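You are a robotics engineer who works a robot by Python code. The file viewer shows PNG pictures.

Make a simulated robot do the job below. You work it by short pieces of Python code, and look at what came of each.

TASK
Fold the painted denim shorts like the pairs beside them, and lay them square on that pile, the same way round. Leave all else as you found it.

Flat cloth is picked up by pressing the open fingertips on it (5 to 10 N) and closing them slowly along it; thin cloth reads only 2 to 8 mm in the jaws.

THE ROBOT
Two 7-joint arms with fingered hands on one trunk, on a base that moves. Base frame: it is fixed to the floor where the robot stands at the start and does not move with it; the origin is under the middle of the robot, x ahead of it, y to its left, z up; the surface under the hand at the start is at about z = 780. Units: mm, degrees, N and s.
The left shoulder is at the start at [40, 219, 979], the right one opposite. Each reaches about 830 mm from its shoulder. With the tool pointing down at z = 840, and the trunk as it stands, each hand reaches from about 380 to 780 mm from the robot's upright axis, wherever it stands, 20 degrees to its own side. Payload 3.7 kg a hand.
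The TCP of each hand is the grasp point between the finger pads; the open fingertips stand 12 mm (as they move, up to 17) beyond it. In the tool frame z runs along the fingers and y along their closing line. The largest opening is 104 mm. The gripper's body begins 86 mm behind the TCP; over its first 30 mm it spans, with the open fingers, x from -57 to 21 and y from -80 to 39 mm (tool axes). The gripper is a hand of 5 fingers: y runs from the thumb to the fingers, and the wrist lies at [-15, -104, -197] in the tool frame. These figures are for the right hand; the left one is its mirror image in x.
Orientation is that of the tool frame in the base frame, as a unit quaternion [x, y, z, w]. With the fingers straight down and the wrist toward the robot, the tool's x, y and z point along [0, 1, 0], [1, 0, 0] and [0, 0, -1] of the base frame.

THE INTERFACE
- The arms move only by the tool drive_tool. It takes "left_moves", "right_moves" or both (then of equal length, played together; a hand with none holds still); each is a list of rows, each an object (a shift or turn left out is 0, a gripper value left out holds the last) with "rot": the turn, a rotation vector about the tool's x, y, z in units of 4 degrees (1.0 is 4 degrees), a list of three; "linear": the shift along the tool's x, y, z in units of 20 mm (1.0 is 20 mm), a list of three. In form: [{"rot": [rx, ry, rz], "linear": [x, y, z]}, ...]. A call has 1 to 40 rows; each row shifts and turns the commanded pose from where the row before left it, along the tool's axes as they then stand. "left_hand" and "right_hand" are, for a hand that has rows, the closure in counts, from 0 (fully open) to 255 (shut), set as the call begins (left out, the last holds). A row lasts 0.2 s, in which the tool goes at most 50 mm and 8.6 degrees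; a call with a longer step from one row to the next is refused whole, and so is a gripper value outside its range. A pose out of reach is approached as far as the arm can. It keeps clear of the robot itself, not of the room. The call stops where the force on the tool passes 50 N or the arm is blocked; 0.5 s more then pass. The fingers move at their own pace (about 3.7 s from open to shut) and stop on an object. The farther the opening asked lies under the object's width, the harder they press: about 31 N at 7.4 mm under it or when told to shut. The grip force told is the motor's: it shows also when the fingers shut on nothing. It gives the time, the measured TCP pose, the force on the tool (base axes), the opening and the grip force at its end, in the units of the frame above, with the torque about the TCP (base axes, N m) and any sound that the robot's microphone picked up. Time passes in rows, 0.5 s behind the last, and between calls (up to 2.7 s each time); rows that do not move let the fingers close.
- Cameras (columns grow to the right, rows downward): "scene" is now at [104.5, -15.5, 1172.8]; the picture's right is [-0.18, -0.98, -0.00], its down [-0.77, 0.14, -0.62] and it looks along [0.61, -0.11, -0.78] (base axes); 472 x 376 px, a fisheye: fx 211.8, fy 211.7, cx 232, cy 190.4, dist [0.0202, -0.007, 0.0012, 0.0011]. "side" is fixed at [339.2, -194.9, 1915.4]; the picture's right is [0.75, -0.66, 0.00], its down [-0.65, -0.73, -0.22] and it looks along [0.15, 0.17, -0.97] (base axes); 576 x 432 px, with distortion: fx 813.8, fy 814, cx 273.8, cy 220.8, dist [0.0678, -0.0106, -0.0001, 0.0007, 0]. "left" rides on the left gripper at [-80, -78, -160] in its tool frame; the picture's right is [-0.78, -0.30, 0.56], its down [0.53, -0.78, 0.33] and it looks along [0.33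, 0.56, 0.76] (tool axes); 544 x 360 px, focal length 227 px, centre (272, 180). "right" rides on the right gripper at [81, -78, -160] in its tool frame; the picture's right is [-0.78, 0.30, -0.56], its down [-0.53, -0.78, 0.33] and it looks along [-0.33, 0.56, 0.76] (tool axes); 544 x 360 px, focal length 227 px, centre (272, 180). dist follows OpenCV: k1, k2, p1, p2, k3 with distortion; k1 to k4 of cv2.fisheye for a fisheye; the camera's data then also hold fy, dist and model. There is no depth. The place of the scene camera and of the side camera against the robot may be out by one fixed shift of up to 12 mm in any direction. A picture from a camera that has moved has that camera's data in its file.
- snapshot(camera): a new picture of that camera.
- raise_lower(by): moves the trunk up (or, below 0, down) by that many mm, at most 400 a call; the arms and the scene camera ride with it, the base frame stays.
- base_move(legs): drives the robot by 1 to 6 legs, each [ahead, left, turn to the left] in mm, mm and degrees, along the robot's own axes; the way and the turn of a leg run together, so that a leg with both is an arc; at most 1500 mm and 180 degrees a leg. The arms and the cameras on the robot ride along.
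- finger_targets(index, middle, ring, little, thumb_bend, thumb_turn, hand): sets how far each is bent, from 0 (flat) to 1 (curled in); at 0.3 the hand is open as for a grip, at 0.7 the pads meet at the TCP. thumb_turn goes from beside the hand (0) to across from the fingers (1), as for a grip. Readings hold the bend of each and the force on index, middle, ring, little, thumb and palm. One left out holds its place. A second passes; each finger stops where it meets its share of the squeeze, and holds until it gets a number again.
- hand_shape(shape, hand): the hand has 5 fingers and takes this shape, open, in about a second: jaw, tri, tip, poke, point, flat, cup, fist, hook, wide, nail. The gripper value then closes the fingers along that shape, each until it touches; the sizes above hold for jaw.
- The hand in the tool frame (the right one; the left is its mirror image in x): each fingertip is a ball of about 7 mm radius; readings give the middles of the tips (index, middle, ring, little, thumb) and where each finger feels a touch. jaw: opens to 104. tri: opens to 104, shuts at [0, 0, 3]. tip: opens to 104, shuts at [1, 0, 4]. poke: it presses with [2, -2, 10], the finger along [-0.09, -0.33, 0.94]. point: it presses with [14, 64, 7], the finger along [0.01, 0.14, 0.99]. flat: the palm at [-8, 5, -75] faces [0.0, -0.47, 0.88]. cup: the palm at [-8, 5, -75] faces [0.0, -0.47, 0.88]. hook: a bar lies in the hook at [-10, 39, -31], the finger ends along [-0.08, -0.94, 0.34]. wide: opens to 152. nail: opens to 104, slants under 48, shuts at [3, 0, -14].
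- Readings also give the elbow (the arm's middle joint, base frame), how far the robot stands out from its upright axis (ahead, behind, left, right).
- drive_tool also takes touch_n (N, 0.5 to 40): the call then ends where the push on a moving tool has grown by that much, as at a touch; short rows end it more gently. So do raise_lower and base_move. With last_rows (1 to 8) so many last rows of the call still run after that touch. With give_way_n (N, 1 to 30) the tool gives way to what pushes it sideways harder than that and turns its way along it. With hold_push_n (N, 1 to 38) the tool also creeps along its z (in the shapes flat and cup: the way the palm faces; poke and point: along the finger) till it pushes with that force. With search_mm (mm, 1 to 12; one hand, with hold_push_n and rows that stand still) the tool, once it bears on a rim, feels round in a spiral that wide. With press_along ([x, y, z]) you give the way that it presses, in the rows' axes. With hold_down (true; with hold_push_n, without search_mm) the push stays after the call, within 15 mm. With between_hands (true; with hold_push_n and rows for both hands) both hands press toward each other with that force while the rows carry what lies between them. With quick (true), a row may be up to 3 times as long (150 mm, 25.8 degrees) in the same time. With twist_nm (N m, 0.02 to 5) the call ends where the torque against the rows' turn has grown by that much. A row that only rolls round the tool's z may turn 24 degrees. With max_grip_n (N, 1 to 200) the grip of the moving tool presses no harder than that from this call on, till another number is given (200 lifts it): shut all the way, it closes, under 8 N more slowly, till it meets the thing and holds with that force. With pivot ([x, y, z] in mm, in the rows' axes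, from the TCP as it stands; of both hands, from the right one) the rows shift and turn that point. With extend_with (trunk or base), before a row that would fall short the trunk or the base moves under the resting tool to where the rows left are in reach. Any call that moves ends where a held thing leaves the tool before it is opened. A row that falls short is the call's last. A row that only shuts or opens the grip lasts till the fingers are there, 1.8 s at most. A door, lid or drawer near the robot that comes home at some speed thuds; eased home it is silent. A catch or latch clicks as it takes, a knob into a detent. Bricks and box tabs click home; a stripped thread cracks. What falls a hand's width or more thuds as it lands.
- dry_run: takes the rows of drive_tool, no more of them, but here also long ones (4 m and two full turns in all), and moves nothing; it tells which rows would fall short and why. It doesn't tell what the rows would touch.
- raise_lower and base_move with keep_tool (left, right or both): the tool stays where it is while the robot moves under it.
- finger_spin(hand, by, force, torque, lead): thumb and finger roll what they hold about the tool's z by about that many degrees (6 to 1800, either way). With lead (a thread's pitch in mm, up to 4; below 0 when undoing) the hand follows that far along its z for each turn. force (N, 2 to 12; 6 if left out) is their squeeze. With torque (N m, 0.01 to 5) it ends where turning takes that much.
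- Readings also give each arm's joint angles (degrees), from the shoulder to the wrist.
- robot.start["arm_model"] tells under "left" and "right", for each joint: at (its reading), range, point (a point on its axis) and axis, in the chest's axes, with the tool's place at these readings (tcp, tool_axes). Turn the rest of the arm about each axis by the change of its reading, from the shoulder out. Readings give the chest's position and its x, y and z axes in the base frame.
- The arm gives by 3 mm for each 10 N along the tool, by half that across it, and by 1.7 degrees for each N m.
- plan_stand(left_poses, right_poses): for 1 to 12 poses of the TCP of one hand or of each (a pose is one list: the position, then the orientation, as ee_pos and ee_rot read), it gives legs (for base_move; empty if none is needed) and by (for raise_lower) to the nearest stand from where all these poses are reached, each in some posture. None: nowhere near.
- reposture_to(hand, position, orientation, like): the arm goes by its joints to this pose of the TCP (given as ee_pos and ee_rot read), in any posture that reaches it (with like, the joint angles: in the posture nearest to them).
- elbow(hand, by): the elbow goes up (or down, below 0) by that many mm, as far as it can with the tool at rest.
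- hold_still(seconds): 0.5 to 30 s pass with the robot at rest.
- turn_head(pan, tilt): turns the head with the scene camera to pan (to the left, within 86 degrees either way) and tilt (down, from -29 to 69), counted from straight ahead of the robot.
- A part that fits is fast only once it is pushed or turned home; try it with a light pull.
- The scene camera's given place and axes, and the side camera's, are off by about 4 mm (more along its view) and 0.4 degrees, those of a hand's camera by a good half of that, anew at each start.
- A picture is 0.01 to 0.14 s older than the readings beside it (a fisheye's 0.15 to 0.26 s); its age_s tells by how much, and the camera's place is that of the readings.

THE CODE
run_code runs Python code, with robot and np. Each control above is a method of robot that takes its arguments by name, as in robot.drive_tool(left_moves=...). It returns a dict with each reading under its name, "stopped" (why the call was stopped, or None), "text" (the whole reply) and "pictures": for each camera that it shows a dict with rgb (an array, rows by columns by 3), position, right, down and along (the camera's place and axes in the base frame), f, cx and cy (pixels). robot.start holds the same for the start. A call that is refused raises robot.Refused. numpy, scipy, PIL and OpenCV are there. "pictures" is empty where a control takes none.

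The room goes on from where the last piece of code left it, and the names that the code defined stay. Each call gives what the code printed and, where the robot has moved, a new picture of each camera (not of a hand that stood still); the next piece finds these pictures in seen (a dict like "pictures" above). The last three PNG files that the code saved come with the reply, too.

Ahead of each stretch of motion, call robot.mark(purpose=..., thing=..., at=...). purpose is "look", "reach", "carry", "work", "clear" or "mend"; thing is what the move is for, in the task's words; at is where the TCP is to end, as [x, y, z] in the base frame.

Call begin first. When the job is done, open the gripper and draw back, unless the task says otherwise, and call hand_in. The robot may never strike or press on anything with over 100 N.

Request:
begin()

```text
The code runs in /workdir/runs/start0.
time: 0.0
left_ee_pos: [510.8, 140.9, 932.3]
left_ee_rot: [0.709, 0.705, 0.002, 0.002]
left_force: [0.0, 0.0, 0.0]
left_moment: [0.0, 0.0, 0.0]
left_opening: 103.8
left_finger_force: 0.1
left_shape: jaw
left_bend: [0.3, 0.3, 0.3, 0.3, 0.3, 0.97]
left_finger forces: [0.1, 0.0, 0.0, 0.0, 0.0, 0.0]
left_fingertips: [[-6.3, 58.3, 2.6], [11.1, 59.0, 4.0], [27.9, 60.0, 0.4], [42.6, 56.5, -18.6], [-0.4, -58.7, 1.5]]
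left_joint angles: [96.2, 39.0, -68.6, 106.3, 67.2, -96.7, 61.1]
left_elbow: [296.1, 403.9, 1013.0]
right_ee_pos: [496.7, -291.1, 910.4]
right_ee_rot: [0.709, 0.705, -0.001, -0.001]
right_force: [0.0, 0.0, 0.0]
right_moment: [0.0, 0.0, 0.0]
right_opening: 103.8
right_finger_force: 0.0
right_shape: jaw
right_bend: [0.3, 0.3, 0.3, 0.3, 0.3, 0.97]
right_finger forces: [0.0, 0.0, 0.1, 0.1, 0.1, 0.1]
right_fingertips: [[6.3, 58.1, 2.3], [-11.0, 59.2, 3.9], [-28.6, 58.7, 0.3], [-43.0, 57.1, -18.8], [0.5, -59.3, 2.1]]
right_joint angles: [81.1, 60.1, -52.6, 109.8, 68.6, -93.2, 42.1]
right_elbow: [212.3, -486.1, 964.0]
trunk travel left (down, up): [-215.0, 256.0]
robot x, y, heading: [-0.3, -0.8, 0.1]
stands out: [590.0, 430.0, 480.0, 560.0]
chest position: [1.6, -0.6, 978.0]
chest axes: [[1.0, 0.0, -0.0015], [0.0, 1.0, 0.0006], [0.0015, -0.0006, 1.0]]
head pan, tilt: [-10.1, 51.3]
at 0 s; pictures: scene, right, left, side
```

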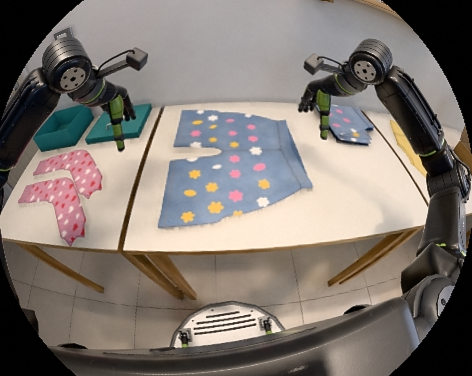

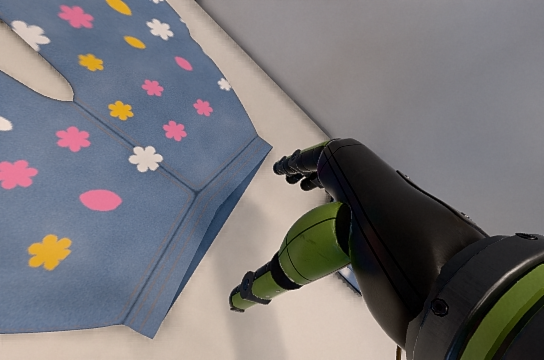

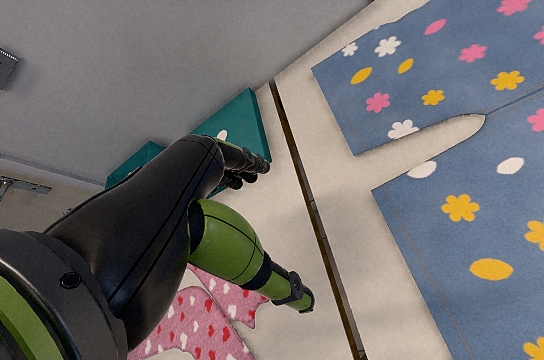

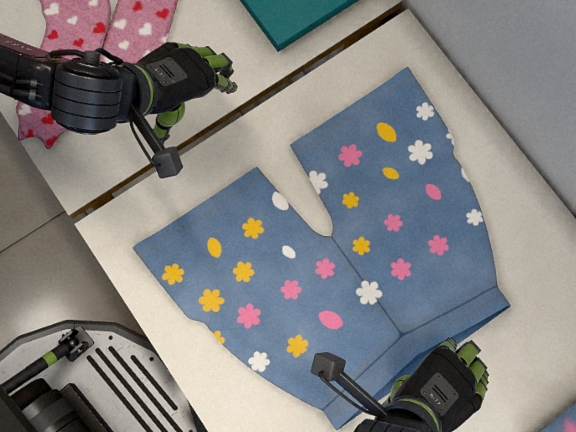

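```python
import cv2, json
from PIL import Image
print(robot.start.keys())
P=robot.start['pictures']
for k,v in P.items():
    print(k,{kk:(vv if kk!='rgb' else vv.shape) for kk,vv in v.items()})
def save(img,name,s=3,crop=None):
    if crop: img=img[crop[1]:crop[3],crop[0]:crop[2]]
    im=cv2.resize(img,None,fx=s,fy=s,interpolation=cv2.INTER_CUBIC)
    Image.fromarray(im).save(name)
save(P['scene']['rgb'],'scene.png',3)
save(P['scene']['rgb'],'scene_pile.png',8,(290,80,440,200))
save(P['side']['rgb'],'side.png',2)
print(robot.start['arm_model'])
```

```text
dict_keys(['stopped', 'text', 'time', 'left_ee_pos', 'left_ee_rot', 'left_force', 'left_moment', 'left_opening', 'left_finger_force', 'left_shape', 'left_bend', 'left_finger forces', 'left_fingertips', 'left_joint angles', 'left_elbow', 'right_ee_pos', 'right_ee_rot', 'right_force', 'right_moment', 'right_opening', 'right_finger_force', 'right_shape', 'right_bend', 'right_finger forces', 'right_fingertips', 'right_joint angles', 'right_elbow', 'trunk travel left (down, up)', 'robot x, y, heading', 'stands out', 'chest position', 'chest axes', 'head pan, tilt', 'pictures', 'arm_model'])
scene {'position': array([ 104.5,  -15.5, 1172.8]), 'right': array([-1.755e-01, -9.845e-01, -4.000e-04]), 'down': array([-0.7693,  0.1374, -0.6239]), 'along': array([ 0.6143, -0.1092, -0.7815]), 'f': 211.8, 'cx': 232.0, 'cy': 190.4, 'fy': 211.7, 'dist': array([ 0.0202, -0.007 ,  0.0012,  0.0011]), 'model': 'fisheye', 'age_s': 0.219, 'rgb': (376, 472, 3)}
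right {'position': array([ 419.6, -209.6, 1070.2]), 'right': array([ 0.294 , -0.7772,  0.5564]), 'down': array([-0.78  , -0.5315, -0.3302]), 'along': array([ 0.5524, -0.3369, -0.7624]), 'f': 227.4, 'cx': 272.0, 'cy': 180.0, 'age_s': 0.079, 'rgb': (360, 544, 3)}
left {'position': array([ 430.9,   61.1, 1091.5]), 'right': array([-0.2965, -0.7752, -0.5578]), 'down': array([-0.773 ,  0.5378, -0.3364]), 'along': array([ 0.5608,  0.3315, -0.7587]), 'f': 227.4, 'cx': 272.0, 'cy': 180.0, 'age_s': 0.066, 'rgb': (360, 544, 3)}
side {'position': array([ 339.2, -194.9, 1915.4]), 'right': array([ 0.7489, -0.6627,  0.    ]), 'down': array([-0.6459, -0.7299, -0.2237]), 'along': array([ 0.1483,  0.1675, -0.9747]), 'f': 813.8, 'cx': 273.8, 'cy': 220.8, 'fy': 814.0, 'dist': array([ 0.0678, -0.0106, -0.0001,  0.0007,  0.    ]), 'model': 'radial', 'age_s': 0.094, 'rgb': (432, 576, 3)}
{'left': {'at': [96.15, 38.99, -68.61, 106.25, 67.25, -96.68, 61.1], 'range': [[-66.0, 170.0], [-23.0, 147.0], [-147.0, 147.0], [2.0, 144.0], [-164.0, 164.0], [-115.0, 115.0], [-172.0, 172.0]], 'point': [[38.5, 151.2, 0.5], [38.5, 219.8, 0.5], [112.1, 279.6, 8.5], [294.5, 404.9, 35.7], [340.9, 331.3, 75.9], [401.6, 158.0, 152.7], [435.1, 157.7, 109.1]], 'axis': [[0.0, -1.0, 0.0006], [-0.1086, 0.0006, 0.9941], [-0.7727, -0.6292, -0.084], [0.3292, -0.284, -0.9005], [-0.3049, 0.8707, -0.386], [-0.6968, -0.4802, -0.5327], [-0.6093, 0.0045, 0.7929]], 'slides': [False, False, False, False, False, False, False], 'tcp': [507.8, 142.1, -43.5], 'tool_axes': [[0.0056, 1.0, -0.0014], [0.9999, -0.0055, 0.0094], [0.0094, -0.0015, -1.0]]}, 'right': {'at': [81.08, 60.13, -52.63, 109.83, 68.6, -93.17, 42.1], 'range': [[-66.0, 170.0], [-23.0, 147.0], [-147.0, 147.0], [2.0, 144.0], [-164.0, 164.0], [-115.0, 115.0], [-172.0, 172.0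]], 'point': [[38.5, -150.0, 0.7], [38.5, -218.5, 0.8], [85.4, -301.0, -6.4], [210.1, -485.7, -13.4], [277.2, -436.8, 34.4], [389.0, -304.0, 132.0], [422.2, -304.3, 88.2]], 'axis': [[0.0, -1.0, 0.0006], [-0.1535, -0.0006, -0.9881], [0.4922, -0.8672, -0.0759], [-0.3981, -0.3018, 0.8663], [0.5613, 0.6669, 0.4902], [0.5303, -0.7445, 0.4056], [0.6034, -0.0046, -0.7974]], 'slides': [False, False, False, False, False, False, False], 'tcp': [493.9, -289.9, -65.0], 'tool_axes': [[0.0058, 1.0, -0.0014], [1.0, -0.0058, 0.002], [0.002, -0.0014, -1.0]]}}
at 0 s; pictures: scene.png, scene_pile.png, side.png
```

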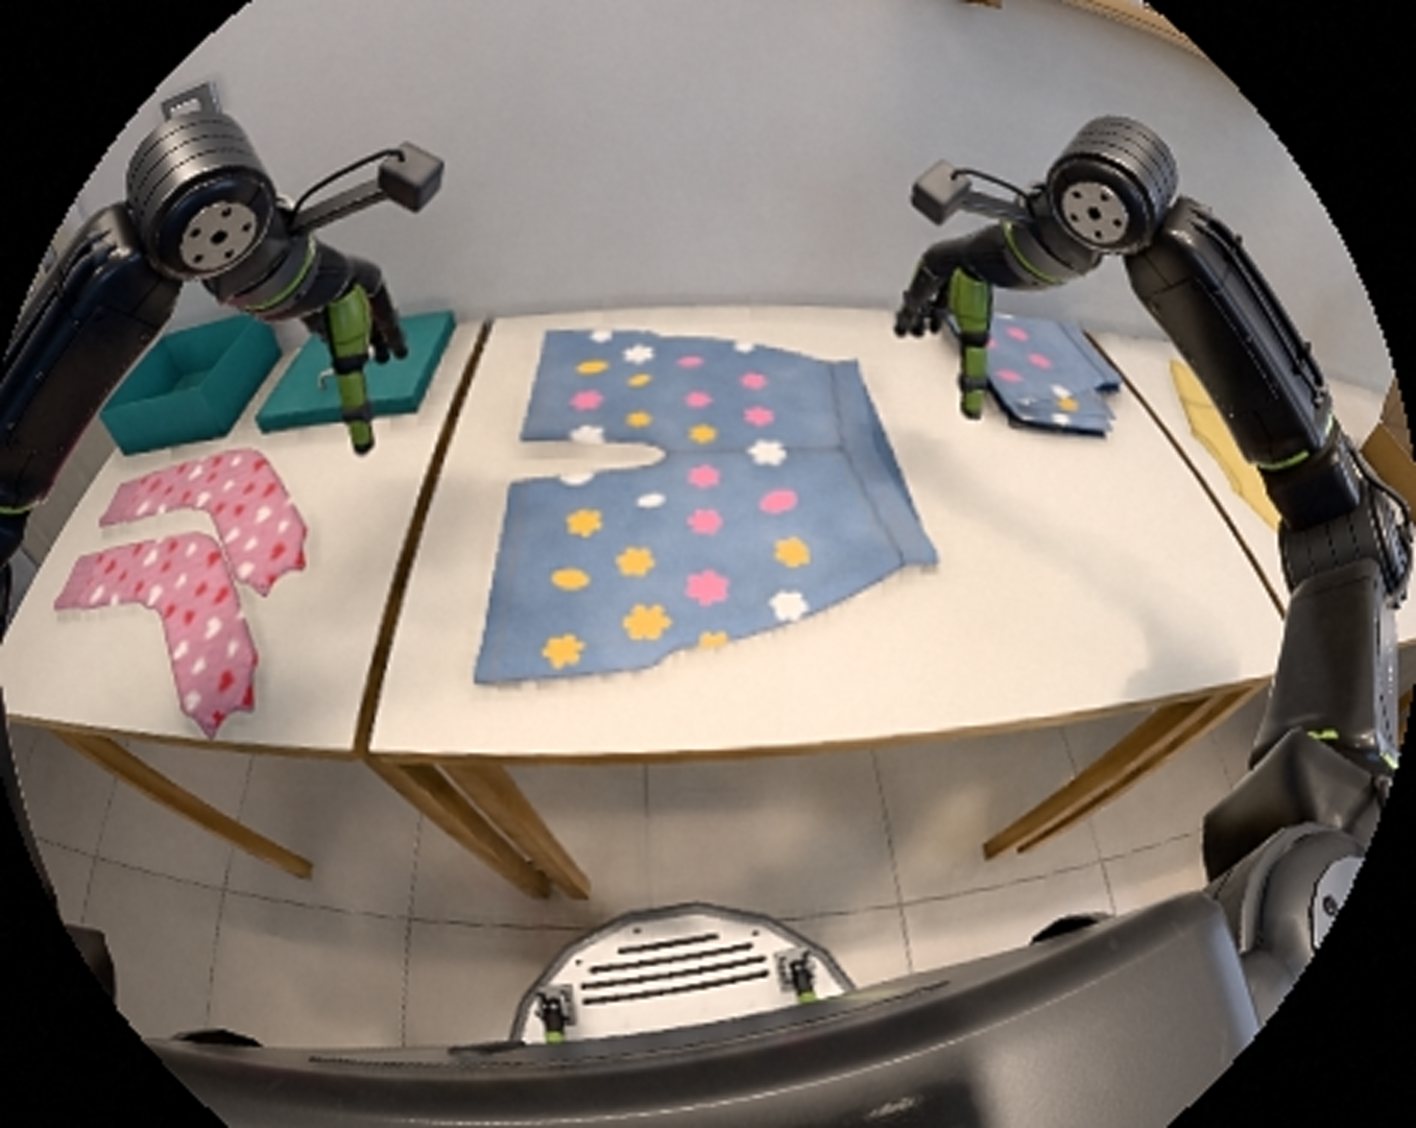

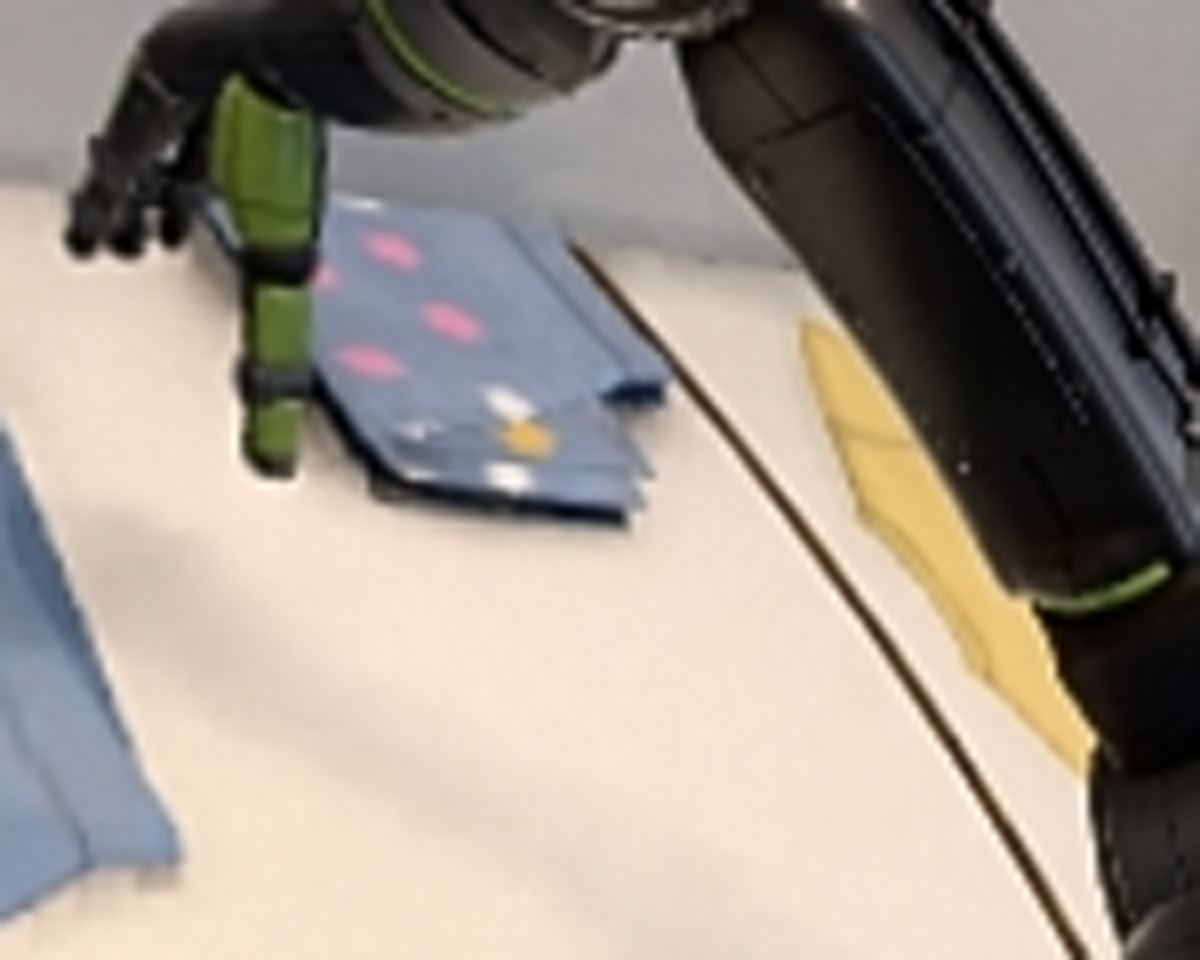

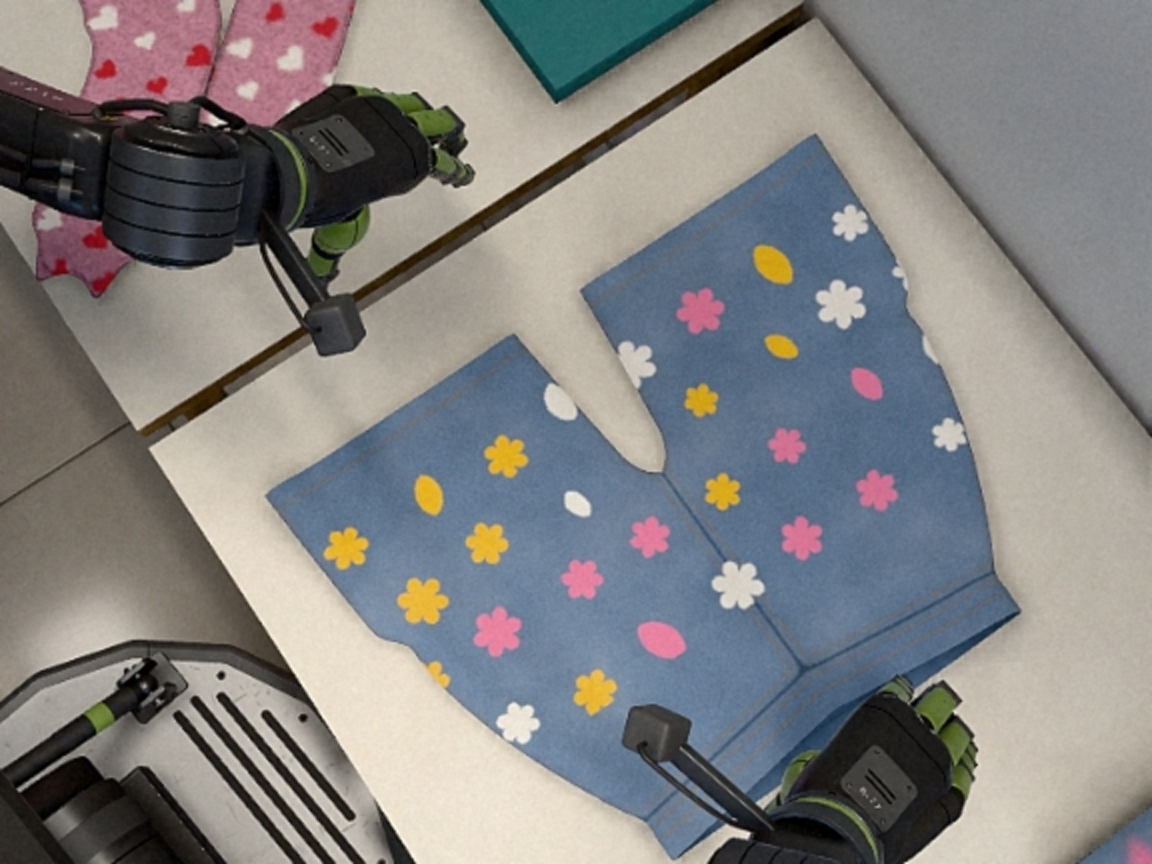

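```python
def project(cam,pts):
    pts=np.asarray(pts,float)
    d=pts-np.asarray(cam['position'])
    X=d@np.asarray(cam['right']);Y=d@np.asarray(cam['down']);Z=d@np.asarray(cam['along'])
    f=cam['f'];fy=cam.get('fy',f);m=cam.get('model')
    if m=='fisheye':
        r=np.hypot(X,Y);th=np.arctan2(r,Z);k=cam['dist']
        td=th*(1+k[0]*th**2+k[1]*th**4+k[2]*th**6+k[3]*th**8)
        s=td/np.maximum(r,1e-9)
        return np.stack([f*X*s+cam['cx'],fy*Y*s+cam['cy']],-1)
    Z=np.where(Z<1,np.nan,Z)
    x=X/Z;y=Y/Z
    if m is not None and 'dist' in cam:
        k1,k2,p1,p2,k3=cam['dist'];r2=x*x+y*y
        c=1+k1*r2+k2*r2**2+k3*r2**3
        x,y=x*c+2*p1*x*y+p2*(r2+2*x*x),y*c+p1*(r2+2*y*y)+2*p2*x*y
    return np.stack([f*x+cam['cx'],fy*y+cam['cy']],-1)
def ray(cam,u,v):
    f=cam['f'];fy=cam.get('fy',f);m=cam.get('model')
    x=(u-cam['cx'])/f;y=(v-cam['cy'])/fy
    if m=='fisheye':
        td=np.hypot(x,y);k=cam['dist'];th=td
        for _ in range(20): th=td/(1+k[0]*th**2+k[1]*th**4+k[2]*th**6+k[3]*th**8)
        d=np.array([x/td*np.sin(th),y/td*np.sin(th),np.cos(th)])
    elif m is not None:
        p=cv2.undistortPoints(np.array([[[x,y]]],float),np.eye(3),np.array(cam['dist']))[0,0]
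        d=np.array([p[0],p[1],1])
    else: d=np.array([x,y,1])
    w=d[0]*np.asarray(cam['right'])+d[1]*np.asarray(cam['down'])+d[2]*np.asarray(cam['along'])
    return w/np.linalg.norm(w)
def onplane(cam,u,v,z=780):
    w=ray(cam,u,v);p=np.asarray(cam['position'])
    return p+w*(z-p[2])/w[2]
def tri(obs):
    A=np.zeros((3,3));b=np.zeros(3)
    for cam,u,v in obs:
        w=ray(cam,u,v);M=np.eye(3)-np.outer(w,w);A+=M;b+=M@np.asarray(cam['position'])
    p=np.linalg.solve(A,b)
    return p,[float(np.linalg.norm(np.cross(p-np.asarray(c['position']),ray(c,u,v)))) for c,u,v in obs]
def top(cam,name=None,xr=(230,870),yr=(-750,250),z=780,s=1.4,grid=50,pts=None):
    # image: up = +x, left=+y
    H=int((xr[1]-xr[0])*s);W=int((yr[1]-yr[0])*s)
    xs=xr[1]-np.arange(H)/s;ys=yr[1]-np.arange(W)/s
    G=np.stack(np.broadcast_arrays(xs[:,None],ys[None,:],z*np.ones((1,1))),-1)
    uv=np.nan_to_num(project(cam,G.reshape(-1,3)),nan=-100).reshape(H,W,2).astype(np.float32)
    im=cv2.remap(cam['rgb'],uv[...,0],uv[...,1],cv2.INTER_CUBIC)
    im=np.ascontiguousarray(im)
    if grid:
        ov=im.copy()
        for x in range(int(np.ceil(xr[0]/grid))*grid,xr[1]+1,grid):
            r=int((xr[1]-x)*s);cv2.line(ov,(0,r),(W,r),(0,0,0),1)
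        for y in range(int(np.ceil(yr[0]/grid))*grid,yr[1]+1,grid):
            c=int((yr[1]-y)*s);cv2.line(ov,(c,0),(c,H),(0,0,0),1)
        im=cv2.addWeighted(im,0.8,ov,0.2,0)
        for x in range(int(np.ceil(xr[0]/grid))*grid,xr[1]+1,grid):
            cv2.putText(im,str(x),(2,int((xr[1]-x)*s)-2),0,0.42,(255,0,0),1)
        for y in range(int(np.ceil(yr[0]/grid))*grid,yr[1]+1,grid):
            cv2.putText(im,str(y),(int((yr[1]-y)*s)+2,12),0,0.42,(255,0,0),1)
    if pts is not None:
        for p in pts: cv2.circle(im,(int((yr[1]-p[1])*s),int((xr[1]-p[0])*s)),4,(255,0,0),-1)
    if name: Image.fromarray(im).save(name)
    return im
top(P['scene'],'t_scene.png');top(P['side'],'t_side.png');top(P['right'],'t_right.png')
# height check
for nm,obs in dict(crotch=[(P['side'],332,236),(P['scene'],221.5,151.7),(P['right'],74,101),(P['left'],486,115)],
   white=[(P['side'],369,292.5),(P['scene'],256,151),(P['right'],145.5,159)],
   yel=[(P['side'],350.5,200),(P['scene'],213,139.7),(P['right'],91,62.5),(P['left'],433,97.5)]).items():
    print(nm,tri(obs))
```

```text
crotch (array([560.06883044, -73.75242582, 782.40712765]), [2.4507376070150504, 9.084208512353703, 4.493623475970954, 7.951599741295314])
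white (array([ 547.31551075, -166.10704476,  775.2795774 ]), [3.0342825265471727, 1.7830577280022084, 3.71170389880993])
yel (array([615.04401941, -53.89005498, 785.71458737]), [3.5717869824463753, 7.052717735193111, 3.9783952191999767, 6.870708840923095])
at 0 s; pictures: t_scene.png, t_side.png, t_right.png
```

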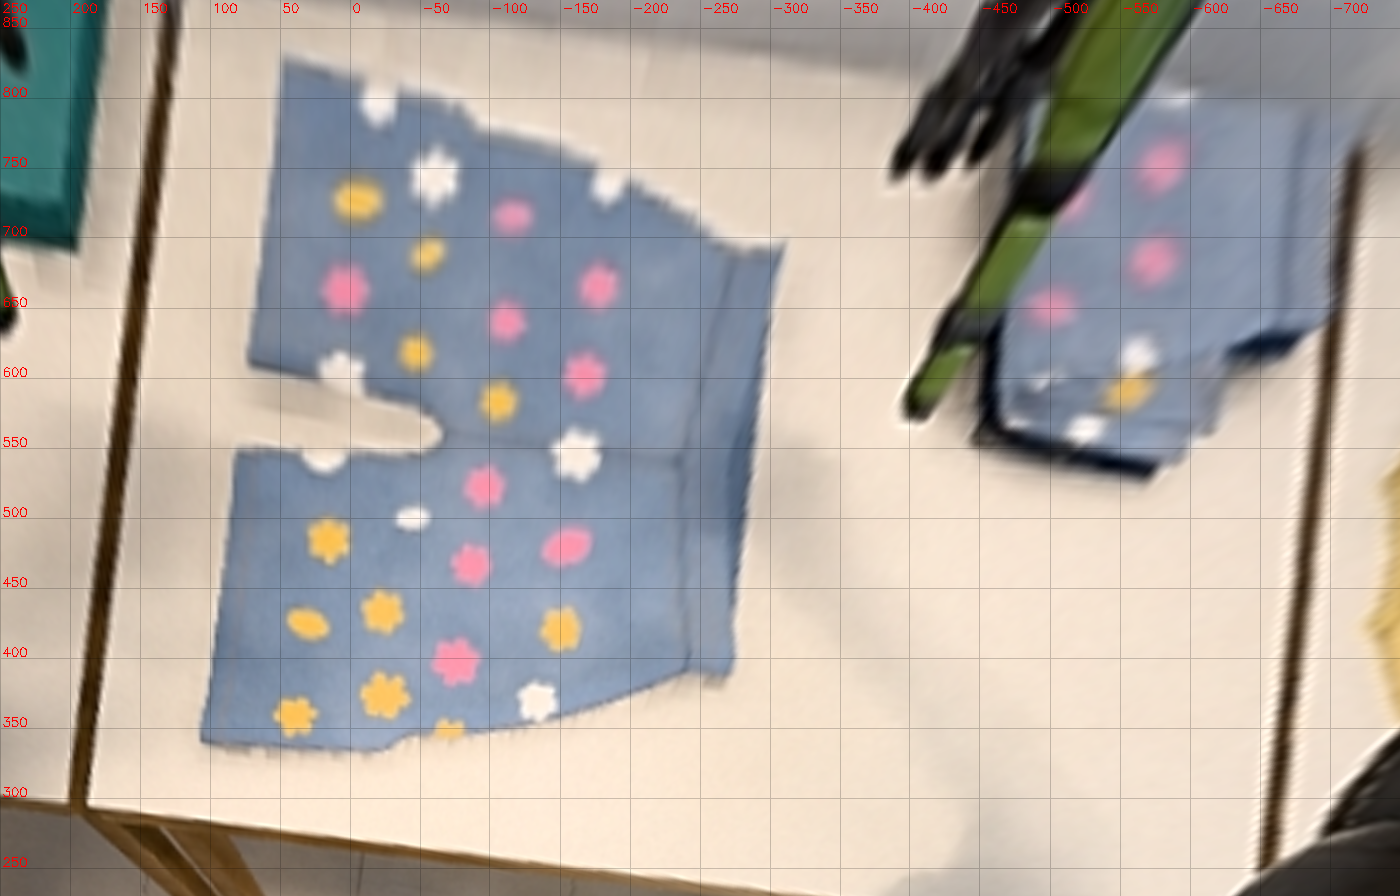

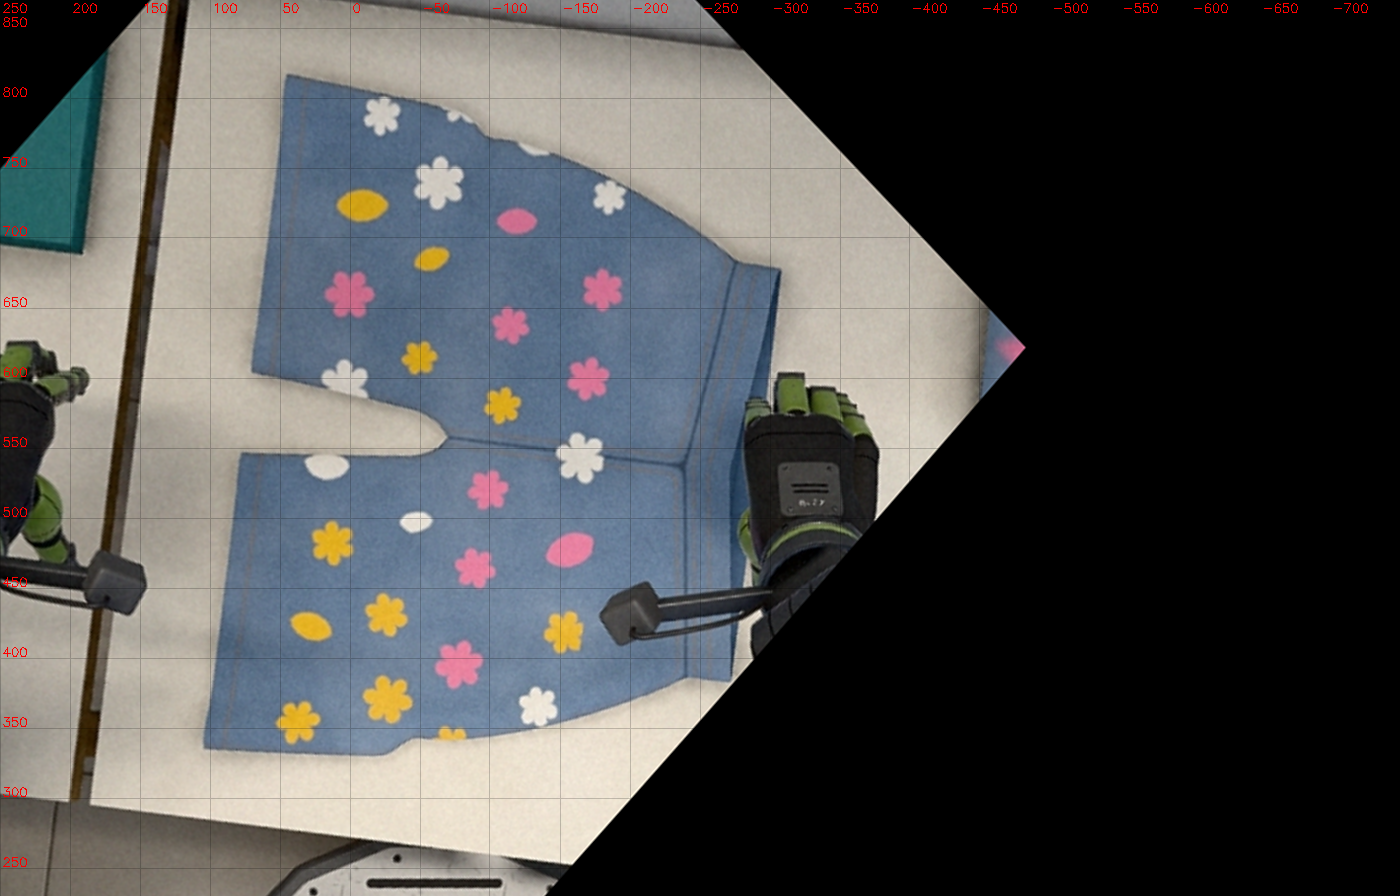

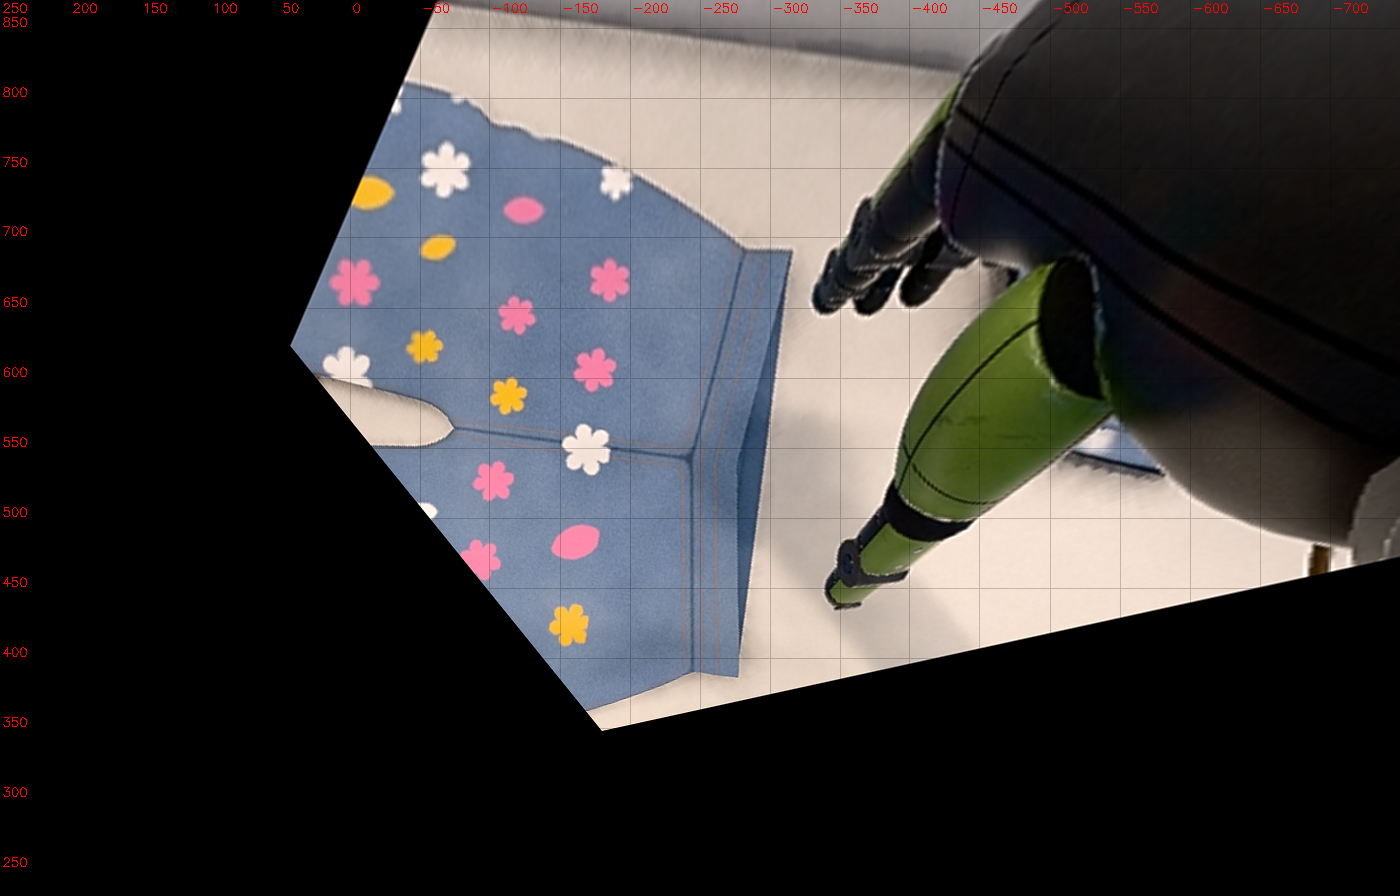

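```python
from scipy.spatial.transform import Rotation as Rot, Slerp
last=dict(robot.start)
RD=np.array([[0,1,0],[1,0,0],[0,0,-1.]]).T
def Rz(a): return Rot.from_euler('z',a,degrees=True).as_matrix()
def ori(yaw=0,pitch=0,roll=0):
    # yaw about base z; pitch>0: fingers lean away from the wrist (tool z toward tool +y); roll about the closing line
    return Rz(yaw)@RD@Rot.from_euler('x',-pitch,degrees=True).as_matrix()@Rot.from_euler('y',roll,degrees=True).as_matrix()
def pose(h):
    return np.array(last[h+'_ee_pos'],float),Rot.from_quat(last[h+'_ee_rot']).as_matrix()
def rows_from(p0,R0,seq):
    rows=[];p,R=np.array(p0,float),R0
    for q,S in seq:
        lin=R.T@(np.asarray(q)-p)/20;rv=Rot.from_matrix(R.T@S).as_rotvec(degrees=True)/4
        rows.append({'rot':[float(round(x,5)) for x in rv],'linear':[float(round(x,5)) for x in lin]})
        p,R=np.asarray(q,float),S
    return rows
def ease(n,k=0.6):
    t=np.arange(1,n+1)/n
    return (1-k)*t+k*(1-np.cos(np.pi*t))/2
def line(p0,R0,p1,R1,n,k=0.6):
    s=Slerp([0,1],Rot.from_matrix([R0,R1]))
    return [(np.asarray(p0)+(np.asarray(p1)-np.asarray(p0))*t,s(min(t,1)).as_matrix()) for t in ease(n,k)]
def show(r,hands=('left','right')):
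    print('t',r.get('time'),'stopped:',r.get('stopped'))
    for h in hands:
        if h+'_ee_pos' in r:
            R=Rot.from_quat(r[h+'_ee_rot']).as_matrix()
            print(h,r[h+'_ee_pos'],'y',R[:,1].round(2),'z',R[:,2].round(2),'F',r[h+'_force'],'open',r[h+'_opening'],'grip',r[h+'_finger_force'],'ff',r[h+'_finger forces'],'\n   j',r[h+'_joint angles'],'elb',r[h+'_elbow'])
def upd(r):
    global last
    last.update({k:v for k,v in r.items()});return r
p0,R0=pose('right')
for tgt,o in [((520,-480,930),ori(-55)),((540,-520,930),ori(-50)),((500,-560,930),ori(-35)),((560,-600,930),ori(-25))]:
    print(tgt,robot.dry_run(right_moves=rows_from(p0,R0,line(p0,R0,tgt,o,12)))['text'])
```

```text
(520, -480, 930) every row is in reach
right fingertips at the last pose, as now bent (base frame): [[557.0, -523.0, 929.0], [544.0, -534.0, 928.0], [530.0, -544.0, 932.0], [516.0, -551.0, 951.0], [485.0, -431.0, 930.0]]
(540, -520, 930) every row is in reach
right fingertips at the last pose, as now bent (base frame): [[581.0, -560.0, 929.0], [568.0, -572.0, 928.0], [555.0, -583.0, 932.0], [542.0, -591.0, 951.0], [501.0, -474.0, 930.0]]
(500, -560, 930) every row is in reach
right fingertips at the last pose, as now bent (base frame): [[550.0, -588.0, 929.0], [541.0, -602.0, 928.0], [531.0, -616.0, 932.0], [521.0, -627.0, 951.0], [451.0, -525.0, 930.0]]
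(560, -600, 930) every row is in reach
right fingertips at the last pose, as now bent (base frame): [[614.0, -619.0, 929.0], [608.0, -634.0, 928.0], [601.0, -650.0, 932.0], [592.0, -663.0, 951.0], [505.0, -575.0, 930.0]]
at 0 s; pictures: scene, side
```

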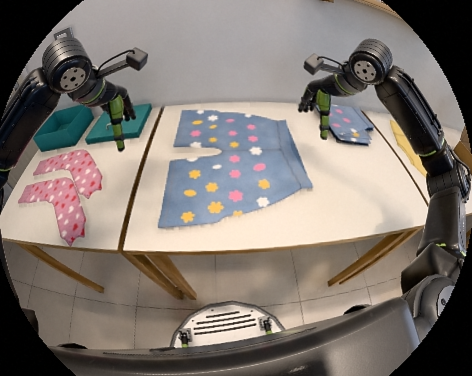

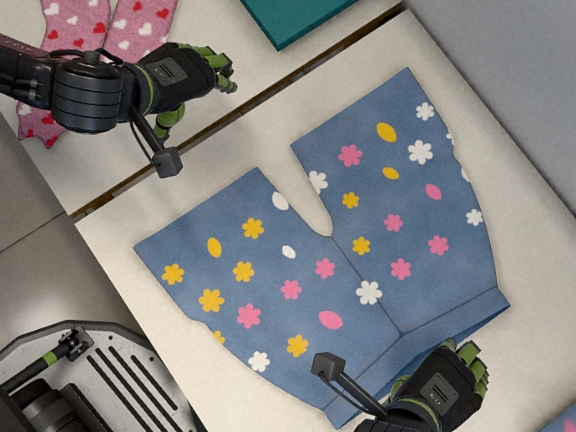

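```python
def handcam(h,p,R):
    c0=P[h];p0=np.array(robot.start[h+'_ee_pos']);R0=Rot.from_quat(robot.start[h+'_ee_rot']).as_matrix()
    T=R@R0.T
    return dict(position=np.asarray(p)+T@(c0['position']-p0),right=T@c0['right'],down=T@c0['down'],along=T@c0['along'],f=c0['f'],cx=c0['cx'],cy=c0['cy'])
pile=np.array([[540,-440,800],[520,-575,800],[600,-670,810],[760,-680,810],[770,-465,810]])
ims=[]
cands=[((520,-480,900),ori(-55)),((520,-600,880),ori(-35)),((540,-660,880),ori(-25)),((500,-680,870),ori(-15))]
for tgt,o in cands:
    c=handcam('right',tgt,o);uv=project(c,pile);im=P['right']['rgb'].copy()
    cv2.polylines(im,[uv.astype(np.int32)],True,(255,0,0),2);ims.append(im);print(c['position'].round())
    print(robot.dry_run(right_moves=rows_from(p0,R0,line(p0,R0,tgt,o,12)))['text'].split('\n')[0])
Image.fromarray(np.vstack([np.hstack(ims[:2]),np.hstack(ims[2:])])).save('c.png')
```

```text
[ 542. -370. 1060.]
every row is in reach
[ 503. -489. 1040.]
every row is in reach
[ 504. -554. 1040.]
every row is in reach
[ 446. -582. 1030.]
every row is in reach
at 0 s; pictures: scene, side, c.png
```

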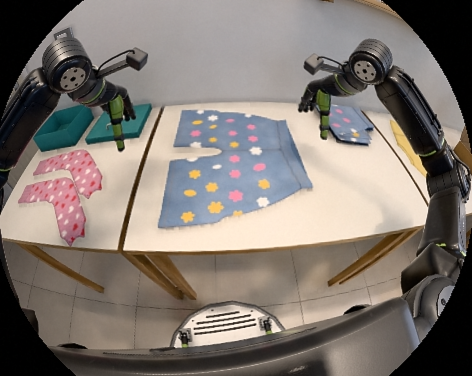

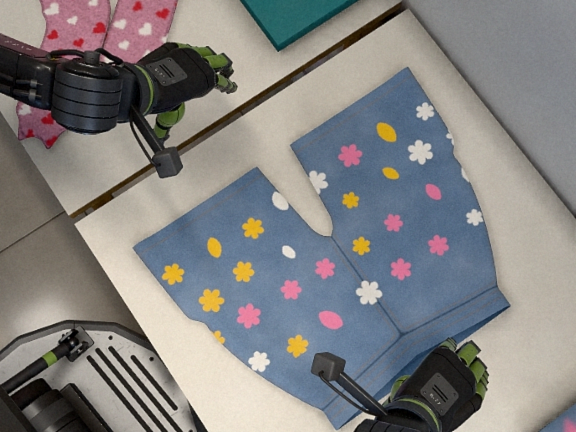

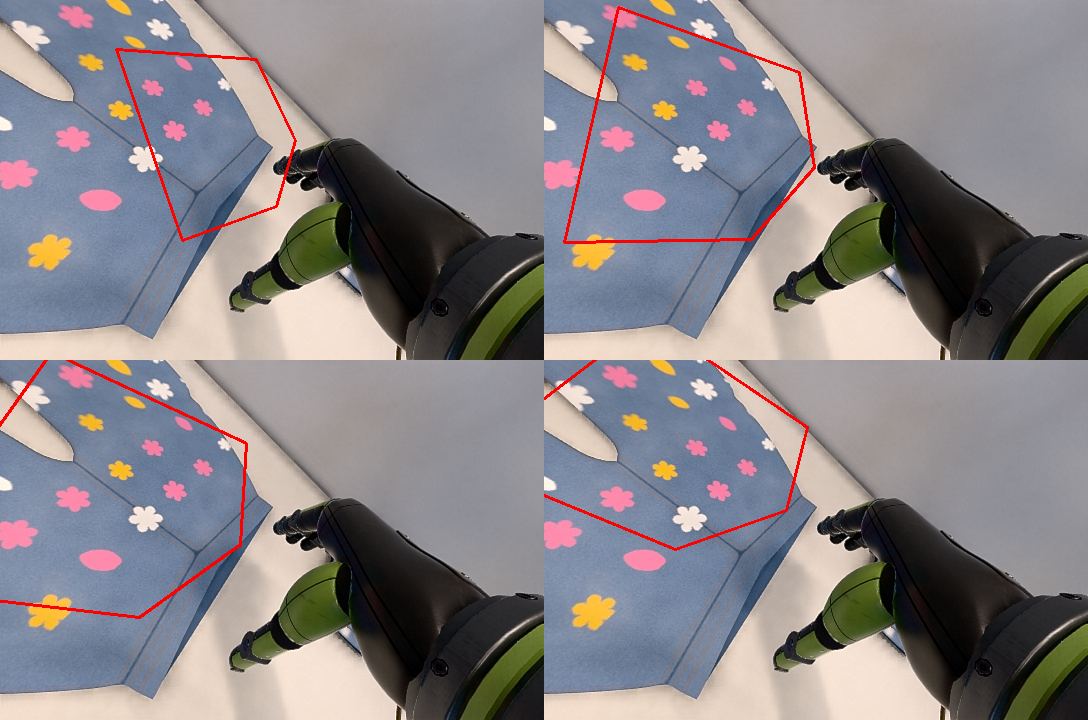

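```python
tgt=(520,-615,885)
robot.mark(purpose='look',thing='pile of folded shorts',at=list(tgt))
r=upd(robot.drive_tool(right_moves=rows_from(p0,R0,line(p0,R0,tgt,ori(-34),11))));show(r)
L1={k:robot.snapshot(camera=k)['pictures'][k] for k in ('right','scene','side')}
save(L1['right']['rgb'],'a.png',4,(0,0,330,290))
save(L1['scene']['rgb'],'b.png',8,(290,80,440,200))
top(L1['right'],'c.png',xr=(480,830),yr=(-730,-380),z=800,s=3,grid=25);
```

```text
t 3.4 stopped: None
left [510.9, 140.7, 932.5] y [ 1.   -0.01  0.01] z [ 0.01 -0.   -1.  ] F [-0.2, 0.2, 0.1] open 103.8 grip 0.1 ff [0.1, 0.0, 0.1, 0.0, 0.0, 0.0] 
   j [96.2, 39.0, -68.6, 106.1, 67.4, -96.7, 60.9] elb [296.1, 403.9, 1013.0]
right [519.2, -614.9, 886.7] y [ 0.83 -0.56 -0.  ] z [-0.  0. -1.] F [-0.1, 0.1, 0.1] open 103.8 grip 0.0 ff [0.0, 0.0, 0.0, 0.1, 0.0, 0.1] 
   j [79.5, 70.7, -51.5, 67.8, 59.1, -81.1, 24.2] elb [160.1, -513.0, 967.8]
at 3 s; pictures: scene, right, side, a.png, b.png, c.png
```

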